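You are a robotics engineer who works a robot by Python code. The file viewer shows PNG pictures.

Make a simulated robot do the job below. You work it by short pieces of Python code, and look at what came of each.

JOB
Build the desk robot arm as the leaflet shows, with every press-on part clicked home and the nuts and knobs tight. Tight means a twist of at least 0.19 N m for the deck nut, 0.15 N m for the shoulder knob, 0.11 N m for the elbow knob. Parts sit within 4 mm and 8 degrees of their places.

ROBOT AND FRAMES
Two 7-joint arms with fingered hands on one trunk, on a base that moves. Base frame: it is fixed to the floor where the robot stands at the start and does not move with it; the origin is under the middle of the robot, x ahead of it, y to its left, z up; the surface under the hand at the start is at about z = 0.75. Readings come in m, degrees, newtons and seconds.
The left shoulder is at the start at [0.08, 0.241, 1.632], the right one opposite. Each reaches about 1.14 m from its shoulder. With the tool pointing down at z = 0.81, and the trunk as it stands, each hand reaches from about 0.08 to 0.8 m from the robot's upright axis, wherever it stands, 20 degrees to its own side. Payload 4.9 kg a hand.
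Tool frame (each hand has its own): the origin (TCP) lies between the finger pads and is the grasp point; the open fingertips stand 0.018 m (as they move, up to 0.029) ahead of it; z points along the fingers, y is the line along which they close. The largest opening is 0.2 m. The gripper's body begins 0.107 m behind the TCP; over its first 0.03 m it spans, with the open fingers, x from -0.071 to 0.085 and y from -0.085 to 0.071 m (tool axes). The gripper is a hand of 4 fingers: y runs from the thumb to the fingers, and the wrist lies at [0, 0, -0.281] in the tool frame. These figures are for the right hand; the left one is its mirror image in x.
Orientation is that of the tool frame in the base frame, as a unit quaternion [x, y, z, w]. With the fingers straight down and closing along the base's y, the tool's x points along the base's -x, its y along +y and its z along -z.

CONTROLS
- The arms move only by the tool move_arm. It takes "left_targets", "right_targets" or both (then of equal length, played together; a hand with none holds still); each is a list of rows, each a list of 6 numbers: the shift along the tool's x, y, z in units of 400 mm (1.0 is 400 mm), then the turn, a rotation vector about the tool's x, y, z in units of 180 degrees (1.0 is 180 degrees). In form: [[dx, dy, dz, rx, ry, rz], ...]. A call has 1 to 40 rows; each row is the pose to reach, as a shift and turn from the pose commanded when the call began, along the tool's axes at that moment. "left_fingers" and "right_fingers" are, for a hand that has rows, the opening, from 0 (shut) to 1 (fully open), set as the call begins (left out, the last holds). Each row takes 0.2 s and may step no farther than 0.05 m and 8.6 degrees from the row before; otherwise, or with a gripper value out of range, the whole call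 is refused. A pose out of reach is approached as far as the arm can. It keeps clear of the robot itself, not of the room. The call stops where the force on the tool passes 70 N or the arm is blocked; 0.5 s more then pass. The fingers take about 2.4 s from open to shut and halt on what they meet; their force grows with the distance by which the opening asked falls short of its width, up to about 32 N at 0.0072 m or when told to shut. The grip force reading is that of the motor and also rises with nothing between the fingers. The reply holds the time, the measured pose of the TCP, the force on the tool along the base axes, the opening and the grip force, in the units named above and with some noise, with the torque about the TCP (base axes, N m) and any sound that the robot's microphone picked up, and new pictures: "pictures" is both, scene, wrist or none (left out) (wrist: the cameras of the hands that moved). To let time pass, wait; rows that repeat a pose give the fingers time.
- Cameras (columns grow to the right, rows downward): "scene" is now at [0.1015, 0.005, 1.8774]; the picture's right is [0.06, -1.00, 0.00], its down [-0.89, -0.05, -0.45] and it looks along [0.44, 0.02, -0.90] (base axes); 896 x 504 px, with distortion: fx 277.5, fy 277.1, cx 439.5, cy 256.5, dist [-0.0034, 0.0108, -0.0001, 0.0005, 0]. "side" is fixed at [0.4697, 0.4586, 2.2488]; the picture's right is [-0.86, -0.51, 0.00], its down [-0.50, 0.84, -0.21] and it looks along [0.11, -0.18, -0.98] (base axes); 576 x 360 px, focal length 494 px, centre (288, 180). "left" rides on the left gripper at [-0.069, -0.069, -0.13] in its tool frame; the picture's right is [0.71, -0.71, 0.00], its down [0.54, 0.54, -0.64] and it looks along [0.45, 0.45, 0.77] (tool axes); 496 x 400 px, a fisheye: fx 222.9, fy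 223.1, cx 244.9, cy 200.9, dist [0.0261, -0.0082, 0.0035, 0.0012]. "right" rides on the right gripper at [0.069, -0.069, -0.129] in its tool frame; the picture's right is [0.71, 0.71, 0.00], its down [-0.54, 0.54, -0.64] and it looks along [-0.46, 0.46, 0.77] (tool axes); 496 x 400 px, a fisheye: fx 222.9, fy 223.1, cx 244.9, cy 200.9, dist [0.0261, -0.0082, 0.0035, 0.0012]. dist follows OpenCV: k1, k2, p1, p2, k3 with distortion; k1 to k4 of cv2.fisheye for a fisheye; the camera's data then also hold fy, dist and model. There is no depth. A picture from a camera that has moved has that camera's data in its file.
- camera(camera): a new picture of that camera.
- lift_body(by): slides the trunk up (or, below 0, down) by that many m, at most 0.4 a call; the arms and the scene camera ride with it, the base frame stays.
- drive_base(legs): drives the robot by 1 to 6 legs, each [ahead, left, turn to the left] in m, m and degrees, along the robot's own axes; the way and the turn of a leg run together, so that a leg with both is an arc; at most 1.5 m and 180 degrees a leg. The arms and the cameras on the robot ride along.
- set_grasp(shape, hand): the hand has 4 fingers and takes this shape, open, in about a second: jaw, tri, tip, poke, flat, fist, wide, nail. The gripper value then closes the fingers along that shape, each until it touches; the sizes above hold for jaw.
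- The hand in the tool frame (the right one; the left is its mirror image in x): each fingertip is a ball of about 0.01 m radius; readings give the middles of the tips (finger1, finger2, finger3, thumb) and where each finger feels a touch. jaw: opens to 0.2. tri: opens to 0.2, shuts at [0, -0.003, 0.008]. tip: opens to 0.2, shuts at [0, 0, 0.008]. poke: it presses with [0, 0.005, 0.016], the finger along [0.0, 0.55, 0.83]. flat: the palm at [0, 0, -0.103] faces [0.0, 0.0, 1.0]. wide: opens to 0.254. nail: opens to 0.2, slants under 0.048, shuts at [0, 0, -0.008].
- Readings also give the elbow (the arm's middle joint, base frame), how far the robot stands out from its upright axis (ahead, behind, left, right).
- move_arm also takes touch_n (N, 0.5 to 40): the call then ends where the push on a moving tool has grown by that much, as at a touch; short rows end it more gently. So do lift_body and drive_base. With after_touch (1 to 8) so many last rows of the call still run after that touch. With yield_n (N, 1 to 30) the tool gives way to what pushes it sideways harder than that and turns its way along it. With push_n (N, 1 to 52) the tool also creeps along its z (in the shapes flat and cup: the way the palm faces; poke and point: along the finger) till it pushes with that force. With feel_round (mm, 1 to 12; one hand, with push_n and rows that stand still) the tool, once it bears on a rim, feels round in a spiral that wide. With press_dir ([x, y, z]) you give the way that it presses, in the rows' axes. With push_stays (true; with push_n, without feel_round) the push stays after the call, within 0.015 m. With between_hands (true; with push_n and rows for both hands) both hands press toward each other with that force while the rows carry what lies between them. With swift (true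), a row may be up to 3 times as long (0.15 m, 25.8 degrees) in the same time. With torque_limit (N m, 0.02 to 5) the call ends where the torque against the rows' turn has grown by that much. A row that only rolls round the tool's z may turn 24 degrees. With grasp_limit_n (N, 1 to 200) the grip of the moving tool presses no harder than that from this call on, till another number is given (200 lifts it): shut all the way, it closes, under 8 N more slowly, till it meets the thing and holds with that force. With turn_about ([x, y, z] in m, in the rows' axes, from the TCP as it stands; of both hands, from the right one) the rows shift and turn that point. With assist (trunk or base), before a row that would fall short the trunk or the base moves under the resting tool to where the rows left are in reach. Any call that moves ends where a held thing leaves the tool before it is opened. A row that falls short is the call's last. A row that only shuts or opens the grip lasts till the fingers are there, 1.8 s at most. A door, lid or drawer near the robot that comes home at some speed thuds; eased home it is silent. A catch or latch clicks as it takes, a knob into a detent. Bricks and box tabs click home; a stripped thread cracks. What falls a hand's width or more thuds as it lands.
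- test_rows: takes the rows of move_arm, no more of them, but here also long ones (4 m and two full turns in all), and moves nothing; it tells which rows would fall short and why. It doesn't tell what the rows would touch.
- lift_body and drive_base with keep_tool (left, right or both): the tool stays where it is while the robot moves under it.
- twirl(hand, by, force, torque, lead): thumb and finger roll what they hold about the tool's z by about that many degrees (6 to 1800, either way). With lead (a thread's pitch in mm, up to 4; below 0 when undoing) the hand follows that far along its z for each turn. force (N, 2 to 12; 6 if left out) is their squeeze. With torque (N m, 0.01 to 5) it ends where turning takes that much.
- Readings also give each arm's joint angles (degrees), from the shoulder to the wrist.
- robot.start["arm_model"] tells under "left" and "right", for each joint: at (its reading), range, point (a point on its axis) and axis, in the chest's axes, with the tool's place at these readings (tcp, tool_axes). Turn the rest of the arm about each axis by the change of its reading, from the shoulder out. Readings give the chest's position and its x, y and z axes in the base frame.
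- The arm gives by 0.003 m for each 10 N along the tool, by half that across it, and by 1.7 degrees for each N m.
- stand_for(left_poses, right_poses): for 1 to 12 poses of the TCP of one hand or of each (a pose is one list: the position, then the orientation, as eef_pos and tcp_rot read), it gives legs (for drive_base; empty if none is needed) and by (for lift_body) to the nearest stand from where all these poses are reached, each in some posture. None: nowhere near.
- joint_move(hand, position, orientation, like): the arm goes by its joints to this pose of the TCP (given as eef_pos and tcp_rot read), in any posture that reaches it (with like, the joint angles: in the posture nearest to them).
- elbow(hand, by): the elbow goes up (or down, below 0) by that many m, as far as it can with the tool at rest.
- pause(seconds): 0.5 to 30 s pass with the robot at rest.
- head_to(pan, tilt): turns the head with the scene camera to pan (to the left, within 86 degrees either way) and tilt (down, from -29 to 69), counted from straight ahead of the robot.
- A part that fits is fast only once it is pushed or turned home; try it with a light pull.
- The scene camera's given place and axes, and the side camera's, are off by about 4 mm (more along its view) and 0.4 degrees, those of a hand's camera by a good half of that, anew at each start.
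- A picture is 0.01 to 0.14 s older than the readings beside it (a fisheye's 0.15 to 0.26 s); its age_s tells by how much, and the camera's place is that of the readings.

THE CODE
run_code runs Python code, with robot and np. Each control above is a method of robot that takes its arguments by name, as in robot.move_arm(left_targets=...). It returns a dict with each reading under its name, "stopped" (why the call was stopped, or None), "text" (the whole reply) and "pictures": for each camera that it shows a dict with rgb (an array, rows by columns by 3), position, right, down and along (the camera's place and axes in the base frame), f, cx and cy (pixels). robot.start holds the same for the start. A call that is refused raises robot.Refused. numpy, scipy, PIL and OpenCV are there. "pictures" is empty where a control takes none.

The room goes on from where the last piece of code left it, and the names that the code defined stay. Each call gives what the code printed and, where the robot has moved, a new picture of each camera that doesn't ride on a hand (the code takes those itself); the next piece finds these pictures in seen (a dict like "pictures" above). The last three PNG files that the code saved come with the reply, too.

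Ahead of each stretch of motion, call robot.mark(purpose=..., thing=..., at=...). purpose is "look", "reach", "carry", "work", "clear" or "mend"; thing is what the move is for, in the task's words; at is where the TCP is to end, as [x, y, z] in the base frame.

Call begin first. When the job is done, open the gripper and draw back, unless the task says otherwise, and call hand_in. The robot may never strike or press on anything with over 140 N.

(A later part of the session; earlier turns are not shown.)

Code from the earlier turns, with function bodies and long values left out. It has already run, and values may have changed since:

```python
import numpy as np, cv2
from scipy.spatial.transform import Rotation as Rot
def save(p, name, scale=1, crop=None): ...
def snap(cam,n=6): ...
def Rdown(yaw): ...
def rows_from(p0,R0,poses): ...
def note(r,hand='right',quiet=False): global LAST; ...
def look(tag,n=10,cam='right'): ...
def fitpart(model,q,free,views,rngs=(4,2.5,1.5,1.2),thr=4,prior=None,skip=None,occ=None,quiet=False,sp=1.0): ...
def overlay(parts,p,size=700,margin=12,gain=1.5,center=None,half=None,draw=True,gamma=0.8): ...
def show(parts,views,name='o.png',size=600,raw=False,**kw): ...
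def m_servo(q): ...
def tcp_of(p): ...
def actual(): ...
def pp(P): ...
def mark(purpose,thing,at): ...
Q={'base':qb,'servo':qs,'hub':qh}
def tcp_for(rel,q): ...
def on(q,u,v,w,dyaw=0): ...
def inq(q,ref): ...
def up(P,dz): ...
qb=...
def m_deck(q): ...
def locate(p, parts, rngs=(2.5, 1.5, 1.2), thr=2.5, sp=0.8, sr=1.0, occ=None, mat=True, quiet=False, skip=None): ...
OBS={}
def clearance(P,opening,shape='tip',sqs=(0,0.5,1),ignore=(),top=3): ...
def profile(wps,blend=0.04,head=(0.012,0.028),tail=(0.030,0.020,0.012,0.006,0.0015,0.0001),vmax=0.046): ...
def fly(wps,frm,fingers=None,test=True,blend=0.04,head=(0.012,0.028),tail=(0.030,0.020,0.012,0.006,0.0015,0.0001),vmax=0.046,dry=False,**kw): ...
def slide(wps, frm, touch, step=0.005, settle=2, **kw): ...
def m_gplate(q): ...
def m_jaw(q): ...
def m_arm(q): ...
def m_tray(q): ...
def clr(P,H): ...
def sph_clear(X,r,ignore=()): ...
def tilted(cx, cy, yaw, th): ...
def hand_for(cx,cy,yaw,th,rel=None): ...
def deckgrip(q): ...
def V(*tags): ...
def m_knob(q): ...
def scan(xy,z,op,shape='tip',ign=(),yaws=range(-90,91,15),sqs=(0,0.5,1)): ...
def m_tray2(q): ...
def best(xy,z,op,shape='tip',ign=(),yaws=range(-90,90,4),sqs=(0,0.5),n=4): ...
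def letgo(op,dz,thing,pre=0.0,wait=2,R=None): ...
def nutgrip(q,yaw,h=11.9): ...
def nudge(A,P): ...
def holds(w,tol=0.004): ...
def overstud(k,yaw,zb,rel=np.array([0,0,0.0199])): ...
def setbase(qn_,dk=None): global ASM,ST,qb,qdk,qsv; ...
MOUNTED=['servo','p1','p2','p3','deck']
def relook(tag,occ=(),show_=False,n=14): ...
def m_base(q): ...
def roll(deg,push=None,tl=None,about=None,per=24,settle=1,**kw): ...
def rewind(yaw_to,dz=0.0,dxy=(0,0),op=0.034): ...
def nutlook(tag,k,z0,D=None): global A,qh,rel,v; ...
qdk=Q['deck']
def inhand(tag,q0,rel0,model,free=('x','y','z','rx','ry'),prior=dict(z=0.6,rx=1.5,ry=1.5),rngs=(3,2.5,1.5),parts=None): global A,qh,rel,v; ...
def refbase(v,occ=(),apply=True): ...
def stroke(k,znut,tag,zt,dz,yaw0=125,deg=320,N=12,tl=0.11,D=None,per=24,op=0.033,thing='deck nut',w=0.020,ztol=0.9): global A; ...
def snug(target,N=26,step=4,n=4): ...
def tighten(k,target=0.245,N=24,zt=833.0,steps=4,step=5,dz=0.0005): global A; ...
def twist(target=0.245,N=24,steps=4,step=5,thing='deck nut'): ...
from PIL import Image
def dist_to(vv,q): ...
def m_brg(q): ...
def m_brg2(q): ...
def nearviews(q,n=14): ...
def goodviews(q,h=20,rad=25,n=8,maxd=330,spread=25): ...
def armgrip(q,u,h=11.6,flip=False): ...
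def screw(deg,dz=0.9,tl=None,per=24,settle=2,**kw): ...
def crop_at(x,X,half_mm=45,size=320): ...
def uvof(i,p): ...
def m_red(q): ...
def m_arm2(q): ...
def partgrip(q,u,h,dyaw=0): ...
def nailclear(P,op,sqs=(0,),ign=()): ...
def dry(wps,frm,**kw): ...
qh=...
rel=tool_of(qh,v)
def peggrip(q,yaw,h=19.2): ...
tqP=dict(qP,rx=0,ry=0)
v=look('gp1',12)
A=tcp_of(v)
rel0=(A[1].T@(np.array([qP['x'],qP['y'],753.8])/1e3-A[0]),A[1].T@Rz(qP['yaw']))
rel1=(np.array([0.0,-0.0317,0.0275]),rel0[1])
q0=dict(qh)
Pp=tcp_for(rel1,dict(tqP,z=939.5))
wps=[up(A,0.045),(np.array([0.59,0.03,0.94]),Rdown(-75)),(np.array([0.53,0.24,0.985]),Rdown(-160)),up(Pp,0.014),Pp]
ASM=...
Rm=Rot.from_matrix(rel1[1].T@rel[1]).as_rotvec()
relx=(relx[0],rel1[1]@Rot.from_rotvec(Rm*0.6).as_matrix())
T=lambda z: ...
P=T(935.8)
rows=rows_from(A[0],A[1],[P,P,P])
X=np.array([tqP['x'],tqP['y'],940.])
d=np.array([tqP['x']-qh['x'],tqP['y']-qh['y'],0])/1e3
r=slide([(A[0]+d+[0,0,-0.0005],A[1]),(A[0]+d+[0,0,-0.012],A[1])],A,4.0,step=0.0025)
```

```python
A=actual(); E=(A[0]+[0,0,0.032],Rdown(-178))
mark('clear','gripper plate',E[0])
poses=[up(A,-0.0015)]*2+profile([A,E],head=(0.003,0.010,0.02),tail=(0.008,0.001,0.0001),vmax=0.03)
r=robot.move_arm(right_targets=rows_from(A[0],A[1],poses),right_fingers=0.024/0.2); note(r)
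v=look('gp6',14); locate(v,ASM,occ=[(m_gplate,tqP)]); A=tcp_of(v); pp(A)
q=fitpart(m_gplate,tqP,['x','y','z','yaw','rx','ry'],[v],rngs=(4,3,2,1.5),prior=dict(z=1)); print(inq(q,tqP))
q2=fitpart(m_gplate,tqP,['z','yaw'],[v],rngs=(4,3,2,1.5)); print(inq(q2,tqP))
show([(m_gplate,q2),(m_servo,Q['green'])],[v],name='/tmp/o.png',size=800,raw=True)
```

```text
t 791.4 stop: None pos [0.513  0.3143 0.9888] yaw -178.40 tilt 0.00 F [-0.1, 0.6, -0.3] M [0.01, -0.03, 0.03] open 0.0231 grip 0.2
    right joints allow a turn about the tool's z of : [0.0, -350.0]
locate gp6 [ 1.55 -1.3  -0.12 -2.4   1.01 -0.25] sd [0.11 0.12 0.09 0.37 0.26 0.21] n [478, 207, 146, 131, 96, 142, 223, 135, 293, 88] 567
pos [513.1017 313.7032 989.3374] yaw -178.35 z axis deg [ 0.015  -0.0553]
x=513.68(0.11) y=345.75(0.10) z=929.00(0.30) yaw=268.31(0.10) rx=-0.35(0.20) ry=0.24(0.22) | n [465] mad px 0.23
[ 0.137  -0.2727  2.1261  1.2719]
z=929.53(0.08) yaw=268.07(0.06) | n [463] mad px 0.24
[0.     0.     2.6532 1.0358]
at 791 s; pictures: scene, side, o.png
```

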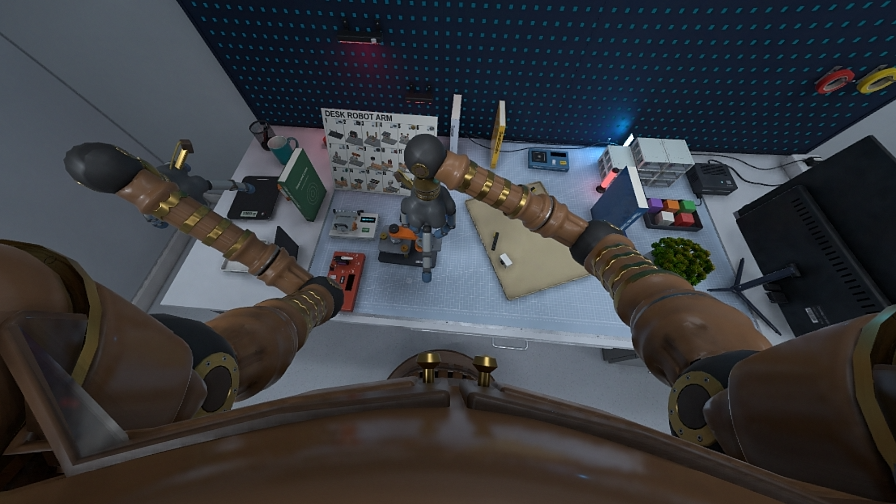

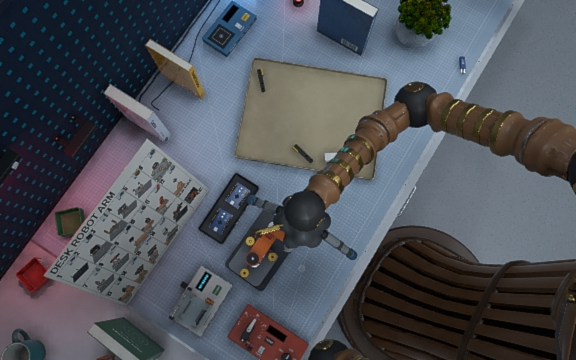

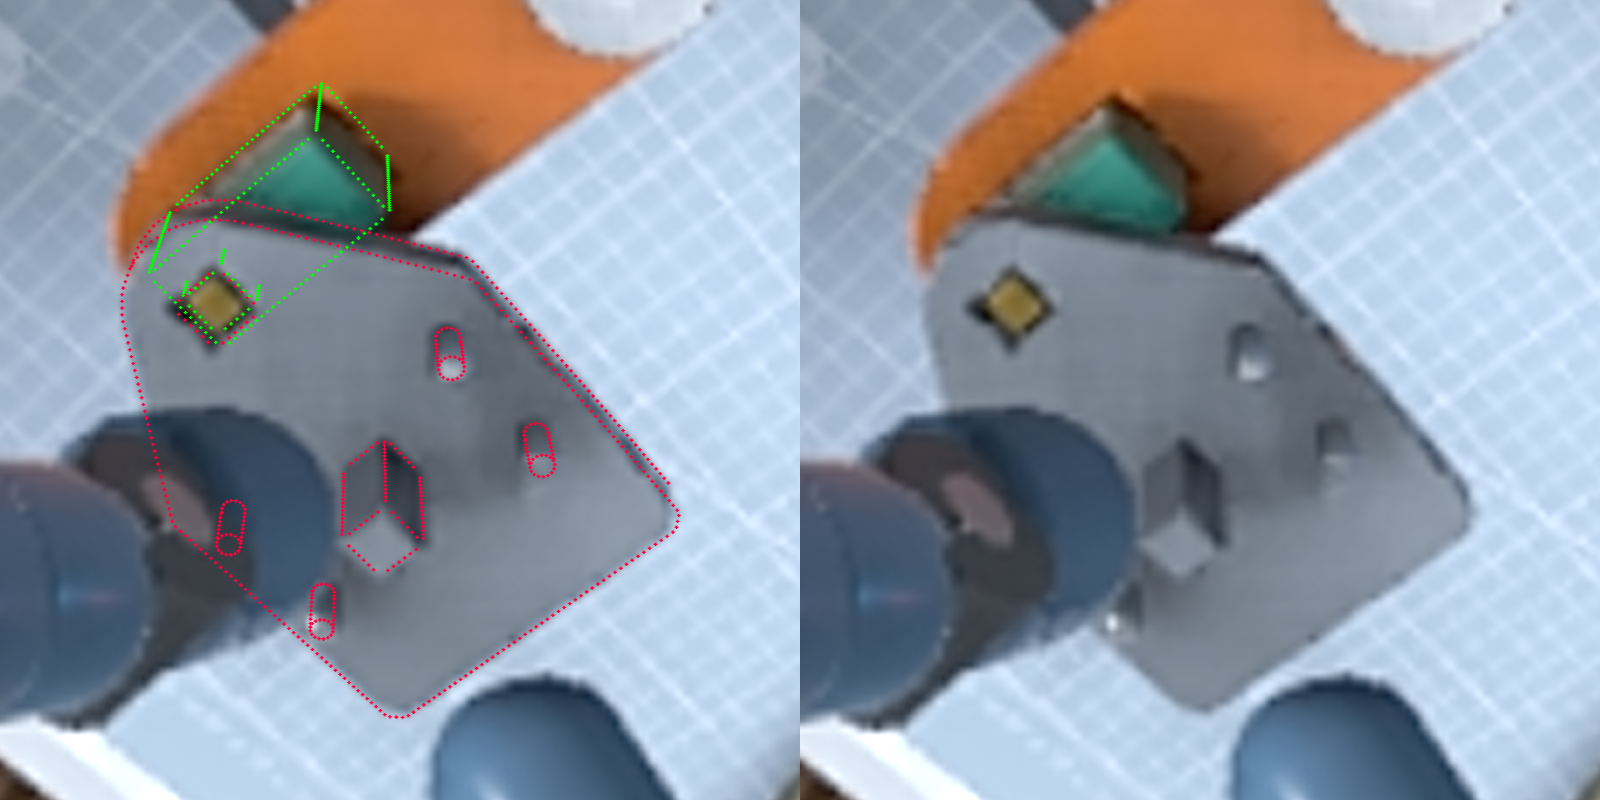

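```python
Q['gplate']=dict(tqP,x=513.75,y=345.8,z=929.2,yaw=268.2); OBS['gplate']=(m_gplate,Q['gplate']); MOUNTED.append('gplate')
print(Q['jaw1'],Q['jaw2'])
J={}
for k in ('jaw1','jaw2'):
    q=dict(Q[k],z=753.8); c=on(q,30,0,0); J[k]=goodviews(c,h=10,rad=30,maxd=300,n=8,spread=15)
show([(m_jaw,Q['jaw1'])],J['jaw1'][:4],name='/tmp/o.png',size=500,raw=True,gain=2.5)
show([(m_jaw,Q['jaw2'])],J['jaw2'][:4],name='/tmp/a.png',size=500,raw=True,gain=2.5)
Image.open('/tmp/o.png').save('/tmp/b.png'); Image.open('/tmp/a.png').save('/tmp/c.png')
```

```text
{'L0': 6, 'L1': 69.88162816824438, 'W': 12.57413773955136, 'H': 9.8369181115059, 'pl': 22, 'pt': 4, 'hd': 5.5, 'h2': 18.5, 'x': 598.064836388447, 'y': 92.34710828366794, 'z': 754, 'yaw': -13.977561240643396, 's': 1} {'L0': 6, 'L1': 70.35729517338142, 'W': 12.506640786205436, 'H': 8.55213586453408, 'pl': 22, 'pt': 4, 'hd': 5.5, 'h2': 18.5, 'x': 846.4913710444101, 'y': -32.461176440881324, 'z': 754, 'yaw': -47.266129452452965, 's': -1}
[('hub1', 206), ('hub0', 231), ('deck16', 232), ('deck4', 276)]
[('nutB1', 159), ('ke1', 217), ('ke0', 229), ('servo2', 277), ('brg1', 284), ('deck21', 285), ('brg0', 295)]
at 791 s; pictures: a.png, b.png, c.png
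```

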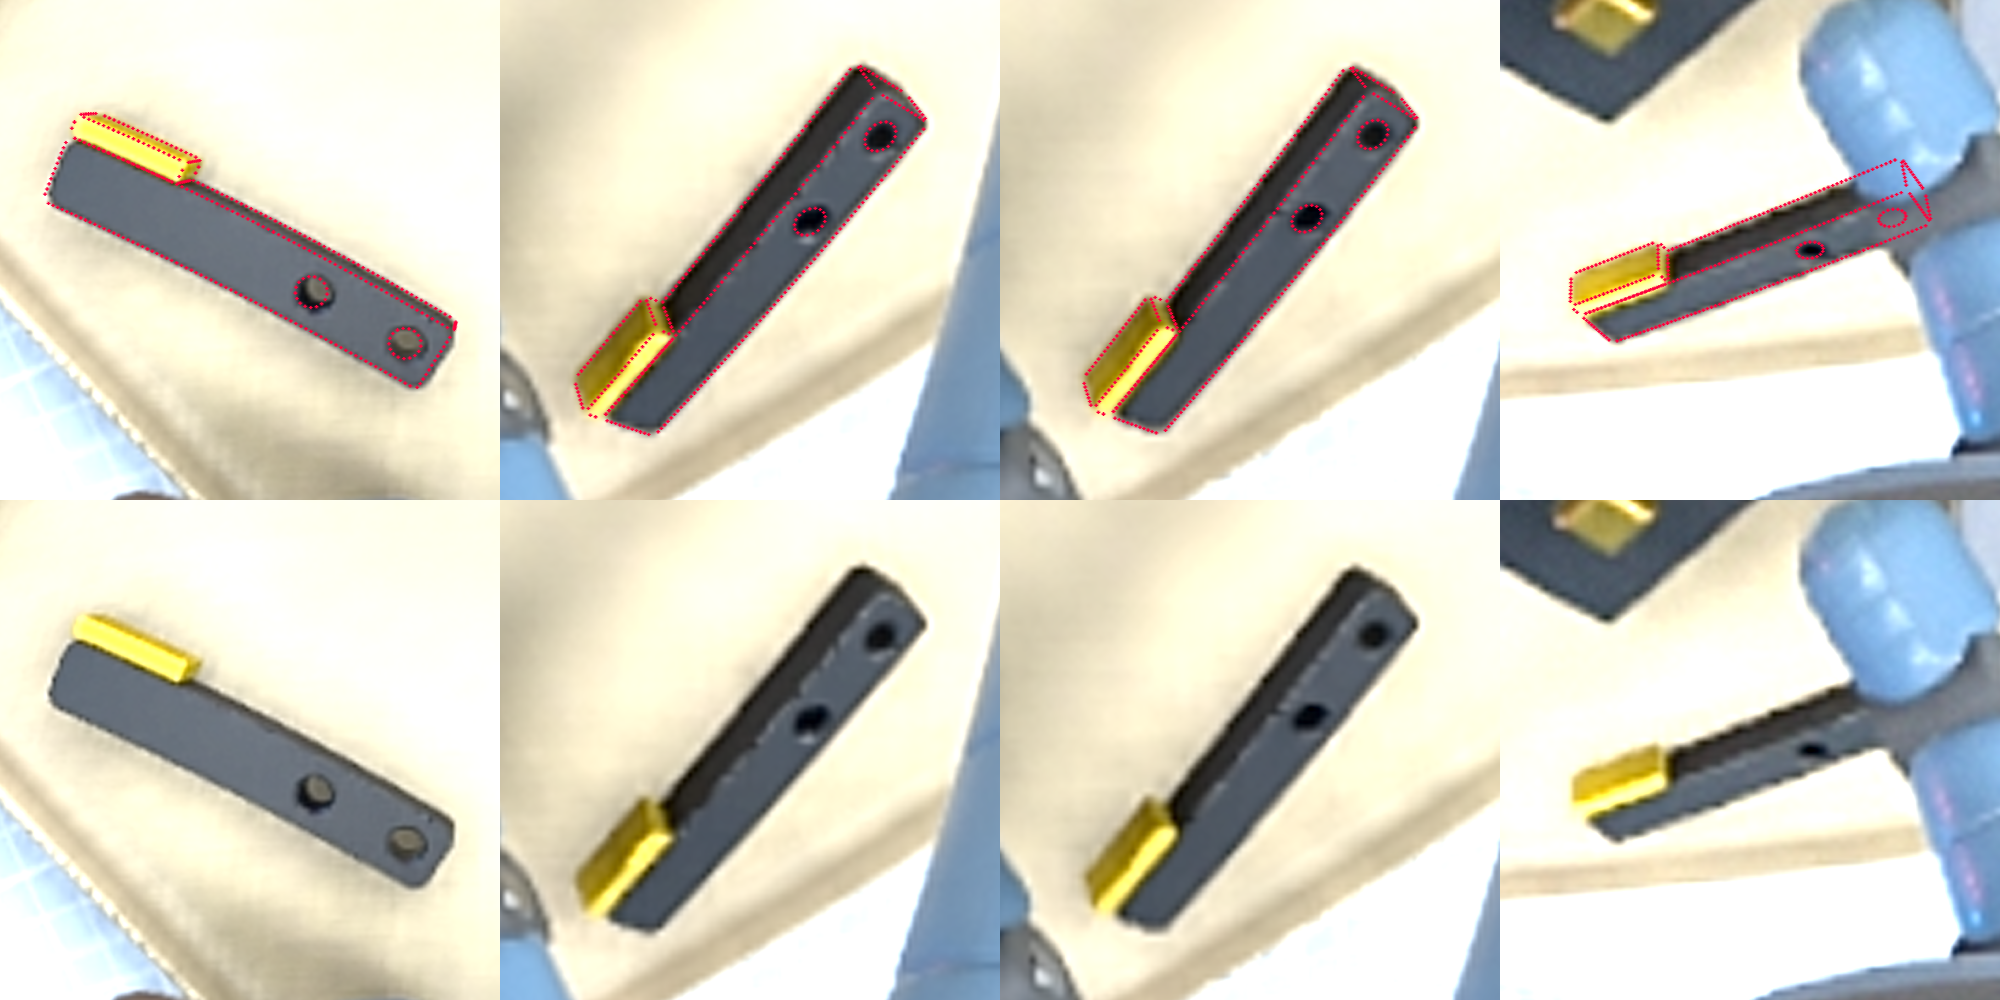

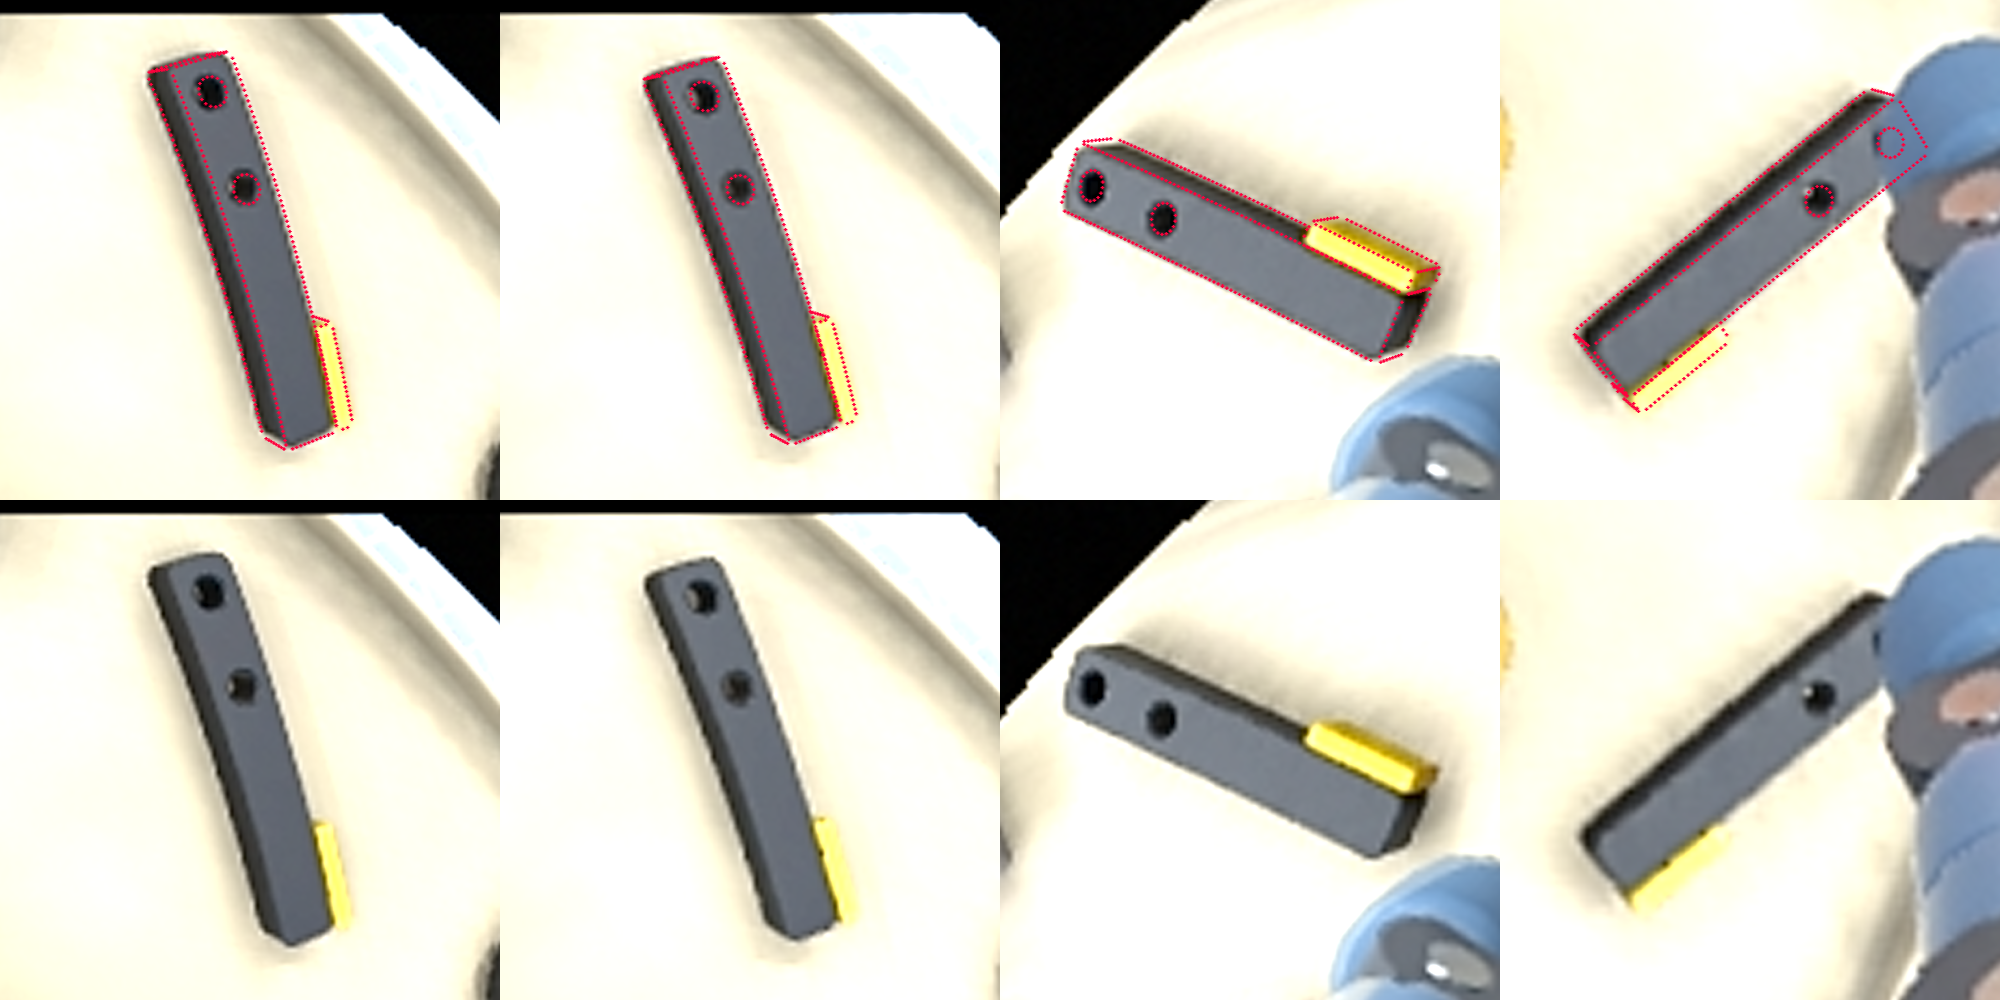

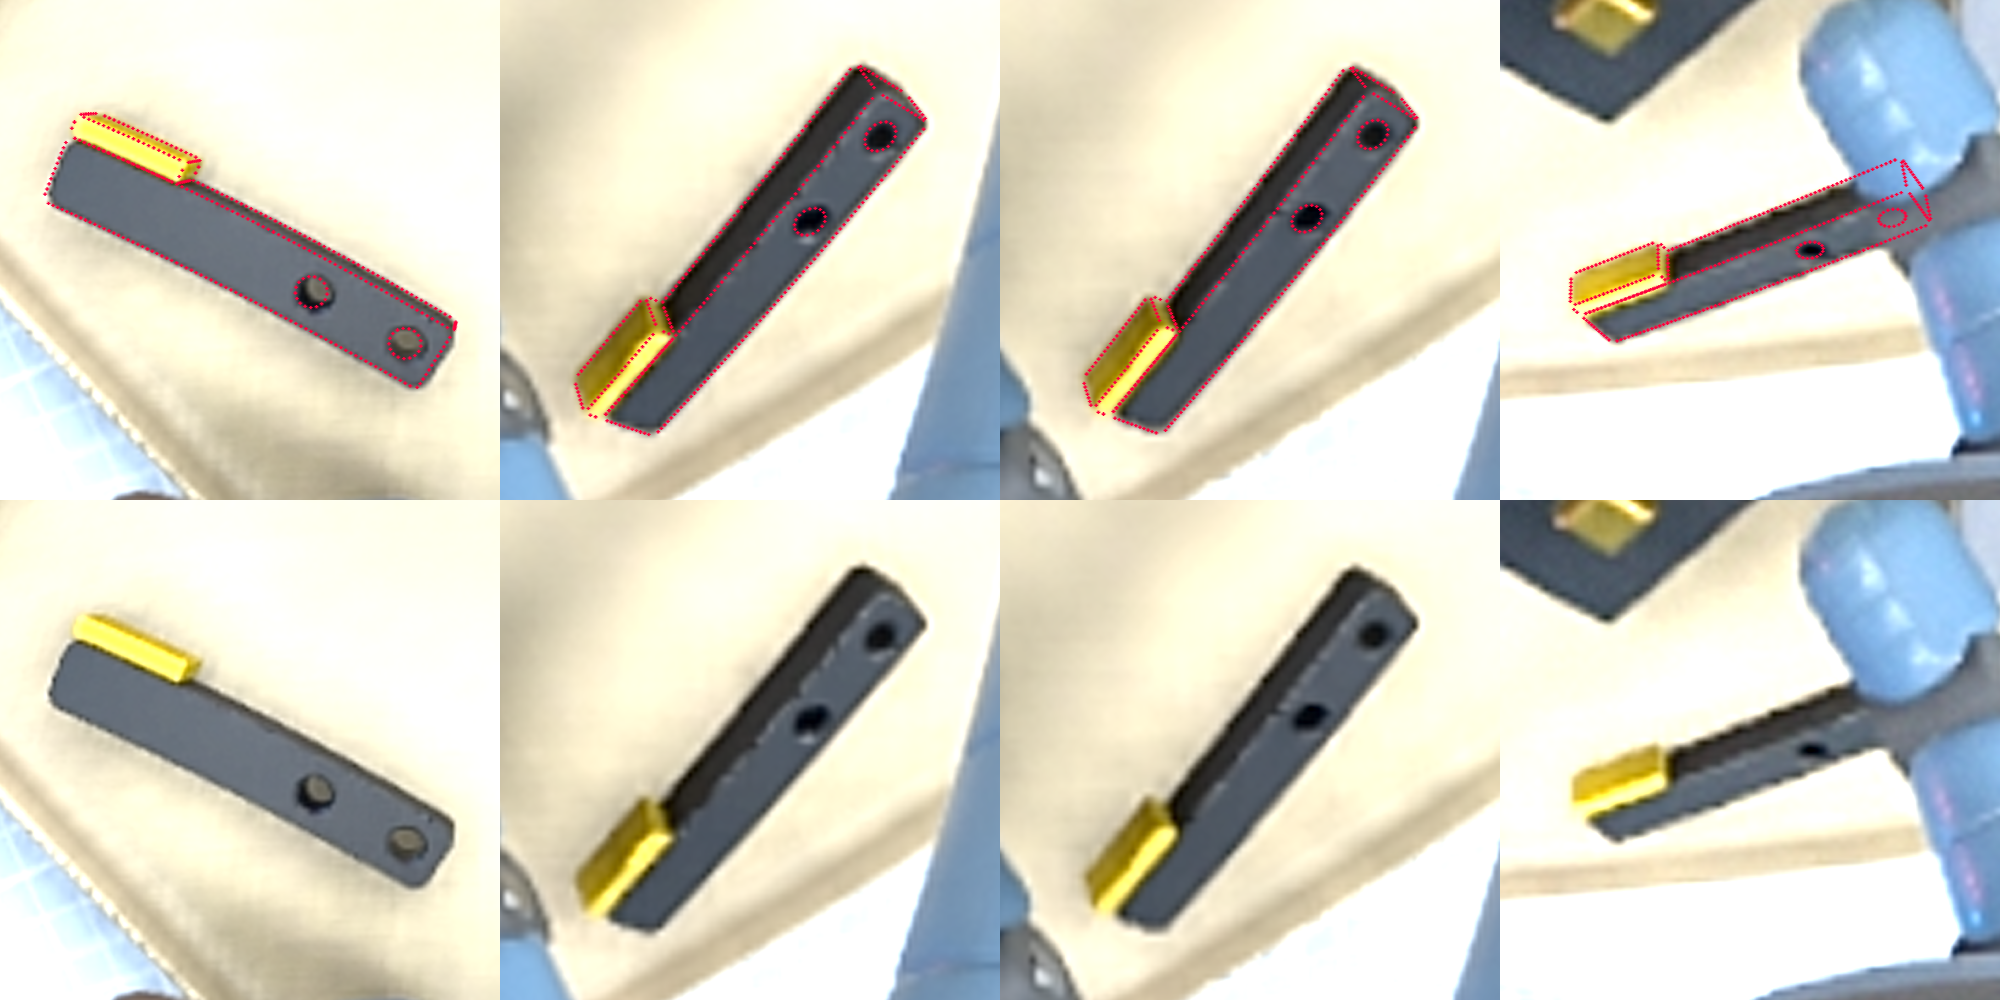

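```python
for k in ['jaw1','jaw2']:
    Q[k]['z']=753.8
    r=fitpart(m_jaw,Q[k],['x','y','yaw','L0','L1','W','H','h2','hd'],J[k],rngs=(2.5,1.5,1.2))
    print(k,type(r))
    print(r if isinstance(r,dict) else [type(x) for x in r])
    globals()['r_'+k]=r
import os
print(sorted(os.listdir('.'))[:200])
ps=snap('scene'); save(ps,'sc.png',2)
pd=snap('side'); save(pd,'sd.png',2)
```

```text
x=597.95(0.06) y=91.84(0.03) yaw=-13.46(0.03) L0=6.70(0.08) L1=69.85(0.08) W=12.61(0.03) H=9.64(0.03) h2=17.72(0.09) hd=6.24(0.07) | n [371, 372, 368, 334] mad px 0.19
jaw1 <class 'dict'>
{'L0': 6.69558105864124, 'L1': 69.85056106237984, 'W': 12.614929344875142, 'H': 9.63918579874809, 'pl': 22, 'pt': 4, 'hd': 6.242440543363862, 'h2': 17.720865951629143, 'x': 597.9515024841919, 'y': 91.83954375712028, 'z': 753.8, 'yaw': -13.460240435375153, 's': 1}
x=846.55(0.06) y=-32.63(0.06) yaw=-47.33(0.04) L0=6.62(0.10) L1=70.02(0.09) W=12.78(0.04) H=9.00(0.04) h2=18.07(0.11) hd=5.06(0.08) | n [352, 366, 368, 282, 372, 222, 373] mad px 0.22
jaw2 <class 'dict'>
{'L0': 6.617153552083751, 'L1': 70.0174352101856, 'W': 12.78466183282988, 'H': 9.001305099806947, 'pl': 22, 'pt': 4, 'hd': 5.061842030900196, 'h2': 18.067098513624916, 'x': 846.5474552369076, 'y': -32.626841433398596, 'z': 753.8, 'yaw': -47.32771126372186, 's': -1}
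['.link', '.mark', '.new', '.shown', 'a.png', 'b.png', 'c.png', 'l.png', 'lib.py', 'now.json', 'o.png', 'pics', 'printed.txt', 'r.png', 's.png', 'sc.png', 'sd.png', 'state.pkl', 't.png', 'v.png']
at 791 s; pictures: sc.png, sd.png
```

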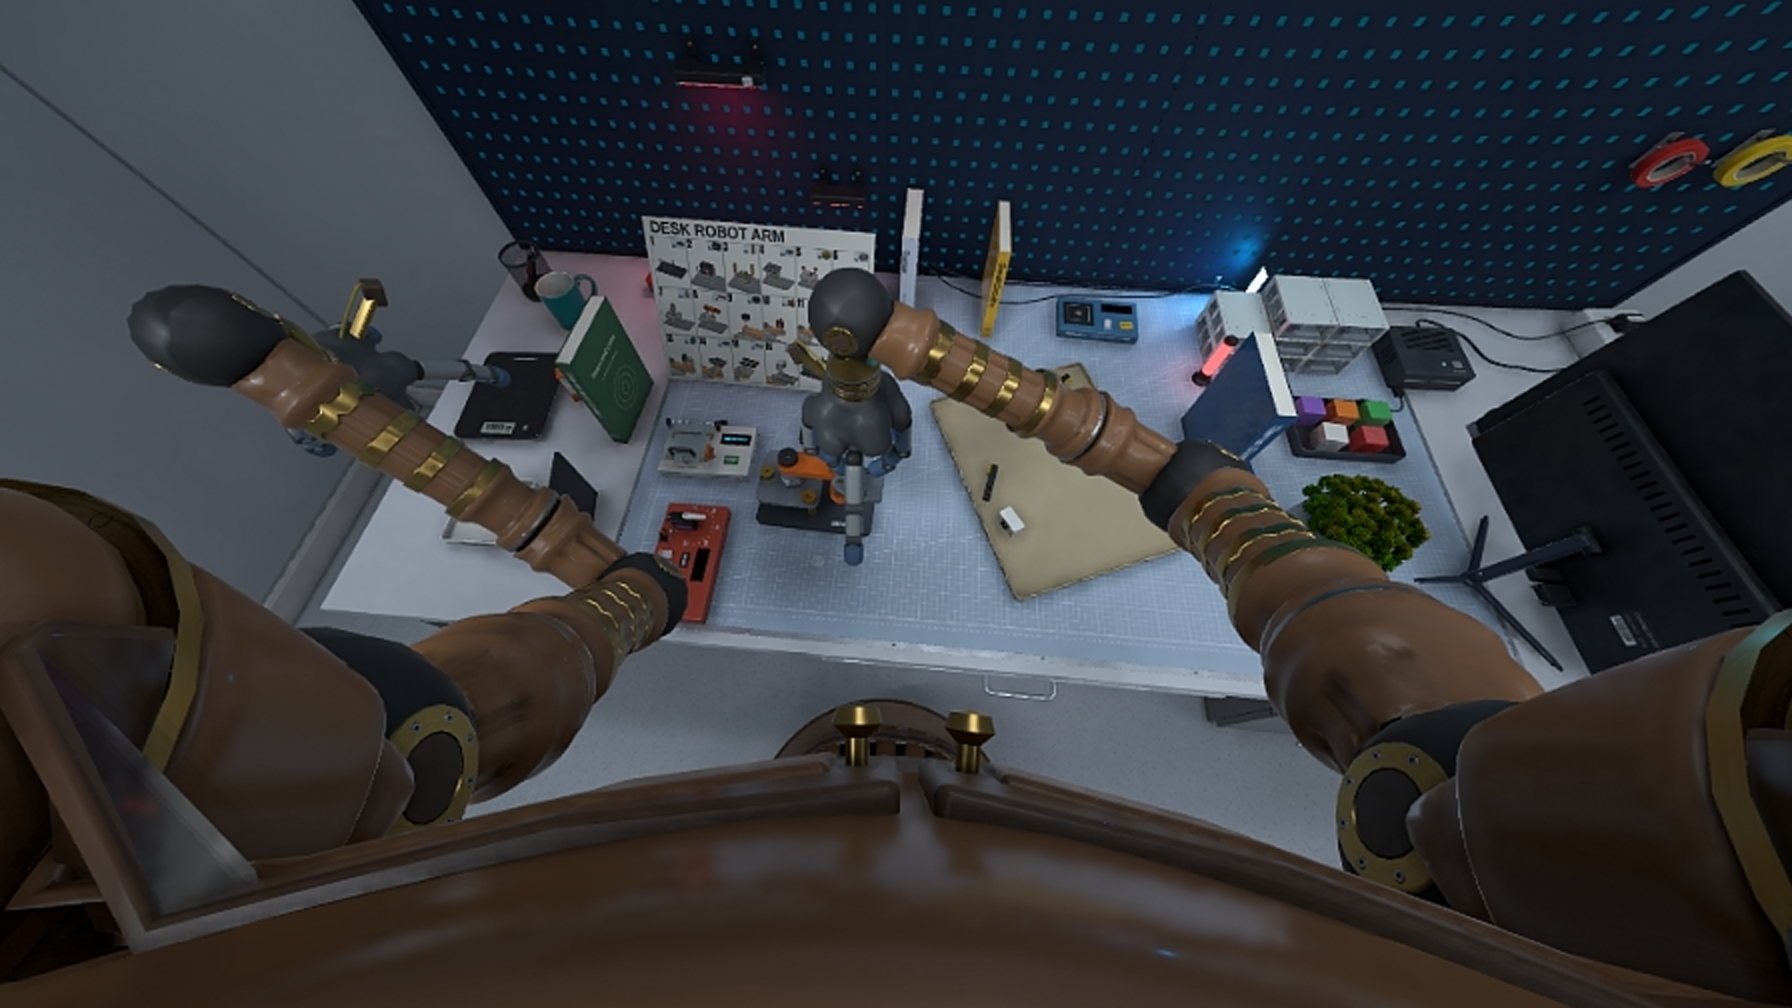

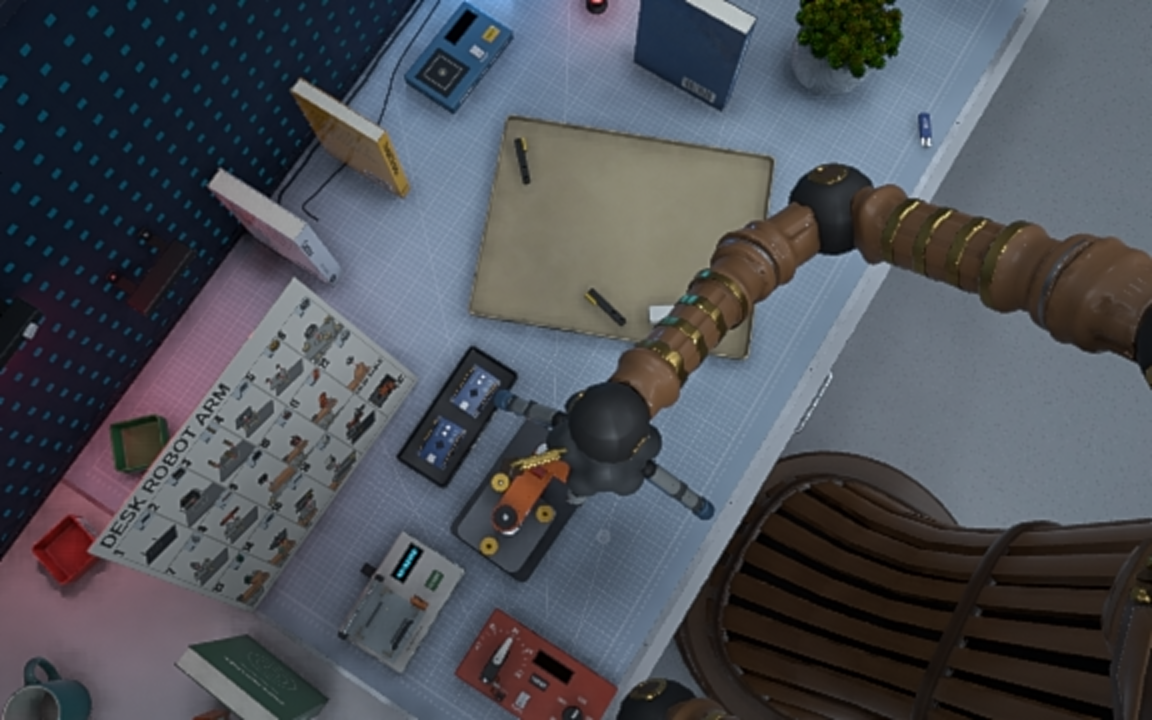

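```python
Q['jaw1']=r_jaw1; Q['jaw2']=r_jaw2
s=open('lib.py').read(); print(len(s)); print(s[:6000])
show([(m_jaw,Q['jaw1'])],J['jaw1'][:4],name='a.png',size=450)
show([(m_jaw,Q['jaw2'])],J['jaw2'][:4],name='b.png',size=450)
```

```text
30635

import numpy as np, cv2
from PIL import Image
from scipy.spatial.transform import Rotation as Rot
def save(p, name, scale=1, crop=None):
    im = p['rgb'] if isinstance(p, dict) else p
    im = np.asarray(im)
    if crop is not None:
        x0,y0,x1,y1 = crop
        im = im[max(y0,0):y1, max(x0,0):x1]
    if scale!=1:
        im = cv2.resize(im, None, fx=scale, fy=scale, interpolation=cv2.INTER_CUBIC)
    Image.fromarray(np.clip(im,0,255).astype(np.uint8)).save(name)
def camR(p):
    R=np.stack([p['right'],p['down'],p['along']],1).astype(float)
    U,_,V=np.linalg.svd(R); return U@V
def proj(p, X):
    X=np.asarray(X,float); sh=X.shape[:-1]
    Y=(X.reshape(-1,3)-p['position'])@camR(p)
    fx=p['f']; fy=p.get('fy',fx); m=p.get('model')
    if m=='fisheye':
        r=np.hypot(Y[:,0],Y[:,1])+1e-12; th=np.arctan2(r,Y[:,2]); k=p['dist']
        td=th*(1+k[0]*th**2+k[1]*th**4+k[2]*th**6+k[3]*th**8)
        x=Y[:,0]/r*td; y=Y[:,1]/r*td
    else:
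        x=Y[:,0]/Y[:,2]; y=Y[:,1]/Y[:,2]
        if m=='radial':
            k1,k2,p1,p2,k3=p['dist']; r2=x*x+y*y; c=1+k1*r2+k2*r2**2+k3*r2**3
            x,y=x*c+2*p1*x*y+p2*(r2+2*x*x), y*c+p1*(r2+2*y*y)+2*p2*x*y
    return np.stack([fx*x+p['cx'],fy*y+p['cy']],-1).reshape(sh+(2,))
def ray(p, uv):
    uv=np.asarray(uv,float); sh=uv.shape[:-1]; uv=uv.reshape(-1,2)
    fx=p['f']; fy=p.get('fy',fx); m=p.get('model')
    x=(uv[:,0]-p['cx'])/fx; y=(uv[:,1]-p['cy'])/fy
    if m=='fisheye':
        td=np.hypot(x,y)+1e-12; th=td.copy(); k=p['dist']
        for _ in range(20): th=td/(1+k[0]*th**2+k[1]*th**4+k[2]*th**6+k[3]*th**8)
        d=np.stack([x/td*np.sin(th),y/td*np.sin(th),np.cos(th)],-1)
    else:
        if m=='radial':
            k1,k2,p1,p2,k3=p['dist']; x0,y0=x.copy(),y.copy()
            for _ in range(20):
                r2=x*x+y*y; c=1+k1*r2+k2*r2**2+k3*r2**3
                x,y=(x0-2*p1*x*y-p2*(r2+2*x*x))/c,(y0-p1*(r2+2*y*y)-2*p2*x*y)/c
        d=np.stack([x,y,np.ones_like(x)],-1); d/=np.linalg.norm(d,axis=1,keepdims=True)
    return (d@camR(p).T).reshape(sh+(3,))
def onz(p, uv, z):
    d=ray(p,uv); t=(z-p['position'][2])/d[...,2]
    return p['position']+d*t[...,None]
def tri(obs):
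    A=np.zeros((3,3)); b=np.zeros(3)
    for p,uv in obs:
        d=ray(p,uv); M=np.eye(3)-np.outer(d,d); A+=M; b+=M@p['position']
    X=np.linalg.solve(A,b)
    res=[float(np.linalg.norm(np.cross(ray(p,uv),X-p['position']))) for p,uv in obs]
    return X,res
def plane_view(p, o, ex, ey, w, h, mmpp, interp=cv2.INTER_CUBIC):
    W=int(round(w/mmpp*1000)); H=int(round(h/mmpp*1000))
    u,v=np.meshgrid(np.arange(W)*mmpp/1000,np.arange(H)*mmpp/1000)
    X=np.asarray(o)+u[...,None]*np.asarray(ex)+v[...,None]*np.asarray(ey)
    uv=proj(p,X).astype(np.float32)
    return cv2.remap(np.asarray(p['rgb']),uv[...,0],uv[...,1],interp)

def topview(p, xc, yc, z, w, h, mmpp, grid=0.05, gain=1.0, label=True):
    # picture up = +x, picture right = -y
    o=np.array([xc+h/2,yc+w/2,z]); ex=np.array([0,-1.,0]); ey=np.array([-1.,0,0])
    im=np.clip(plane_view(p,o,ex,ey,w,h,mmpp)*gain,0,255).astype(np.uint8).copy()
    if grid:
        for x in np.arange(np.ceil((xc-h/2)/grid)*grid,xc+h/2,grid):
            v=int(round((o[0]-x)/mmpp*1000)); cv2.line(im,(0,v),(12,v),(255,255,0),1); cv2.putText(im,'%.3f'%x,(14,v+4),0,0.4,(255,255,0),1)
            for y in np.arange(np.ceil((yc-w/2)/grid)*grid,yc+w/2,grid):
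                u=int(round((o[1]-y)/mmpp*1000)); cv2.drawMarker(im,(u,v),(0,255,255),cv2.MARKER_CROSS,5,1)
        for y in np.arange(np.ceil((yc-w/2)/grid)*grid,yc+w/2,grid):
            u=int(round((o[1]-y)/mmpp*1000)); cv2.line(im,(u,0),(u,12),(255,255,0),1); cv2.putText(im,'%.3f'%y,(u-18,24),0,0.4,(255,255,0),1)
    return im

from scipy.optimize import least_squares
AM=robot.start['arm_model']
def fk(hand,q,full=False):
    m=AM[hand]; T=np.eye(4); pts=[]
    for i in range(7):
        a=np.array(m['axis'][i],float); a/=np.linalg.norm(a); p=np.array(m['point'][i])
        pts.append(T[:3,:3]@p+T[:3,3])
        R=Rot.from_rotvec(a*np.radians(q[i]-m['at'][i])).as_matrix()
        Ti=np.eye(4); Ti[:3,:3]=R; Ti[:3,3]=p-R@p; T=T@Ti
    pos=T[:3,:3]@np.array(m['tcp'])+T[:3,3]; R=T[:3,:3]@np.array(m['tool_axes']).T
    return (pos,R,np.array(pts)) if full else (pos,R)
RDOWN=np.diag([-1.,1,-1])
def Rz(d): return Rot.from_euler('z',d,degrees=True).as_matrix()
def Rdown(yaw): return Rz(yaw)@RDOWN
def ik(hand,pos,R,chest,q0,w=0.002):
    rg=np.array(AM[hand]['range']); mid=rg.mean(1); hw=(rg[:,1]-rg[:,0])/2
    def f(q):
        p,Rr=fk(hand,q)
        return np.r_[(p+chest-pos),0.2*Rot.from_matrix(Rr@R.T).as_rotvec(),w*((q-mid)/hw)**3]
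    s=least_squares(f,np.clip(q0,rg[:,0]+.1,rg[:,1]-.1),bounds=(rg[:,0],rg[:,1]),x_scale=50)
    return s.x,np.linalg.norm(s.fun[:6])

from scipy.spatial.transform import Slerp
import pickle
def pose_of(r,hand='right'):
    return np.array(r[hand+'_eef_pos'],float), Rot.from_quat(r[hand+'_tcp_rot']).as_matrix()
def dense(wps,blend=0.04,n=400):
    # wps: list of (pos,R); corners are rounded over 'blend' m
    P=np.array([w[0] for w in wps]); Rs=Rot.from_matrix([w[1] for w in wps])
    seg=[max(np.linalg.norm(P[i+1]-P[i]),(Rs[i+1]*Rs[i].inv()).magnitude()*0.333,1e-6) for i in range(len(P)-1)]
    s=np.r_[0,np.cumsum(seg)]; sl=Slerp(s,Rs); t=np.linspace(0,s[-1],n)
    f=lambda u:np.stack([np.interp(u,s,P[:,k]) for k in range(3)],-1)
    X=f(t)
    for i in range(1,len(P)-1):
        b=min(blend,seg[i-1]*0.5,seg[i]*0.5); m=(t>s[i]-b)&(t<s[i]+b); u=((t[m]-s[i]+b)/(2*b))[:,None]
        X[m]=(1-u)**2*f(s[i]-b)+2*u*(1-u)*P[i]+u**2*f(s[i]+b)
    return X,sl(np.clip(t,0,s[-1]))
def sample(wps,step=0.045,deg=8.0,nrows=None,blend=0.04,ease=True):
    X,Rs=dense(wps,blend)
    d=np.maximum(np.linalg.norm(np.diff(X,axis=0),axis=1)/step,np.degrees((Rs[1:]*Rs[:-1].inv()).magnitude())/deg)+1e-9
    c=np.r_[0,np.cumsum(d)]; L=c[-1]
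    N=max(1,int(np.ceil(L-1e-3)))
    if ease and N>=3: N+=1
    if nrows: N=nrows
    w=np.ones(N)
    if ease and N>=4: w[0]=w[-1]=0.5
at 791 s; pictures: a.png, b.png
```

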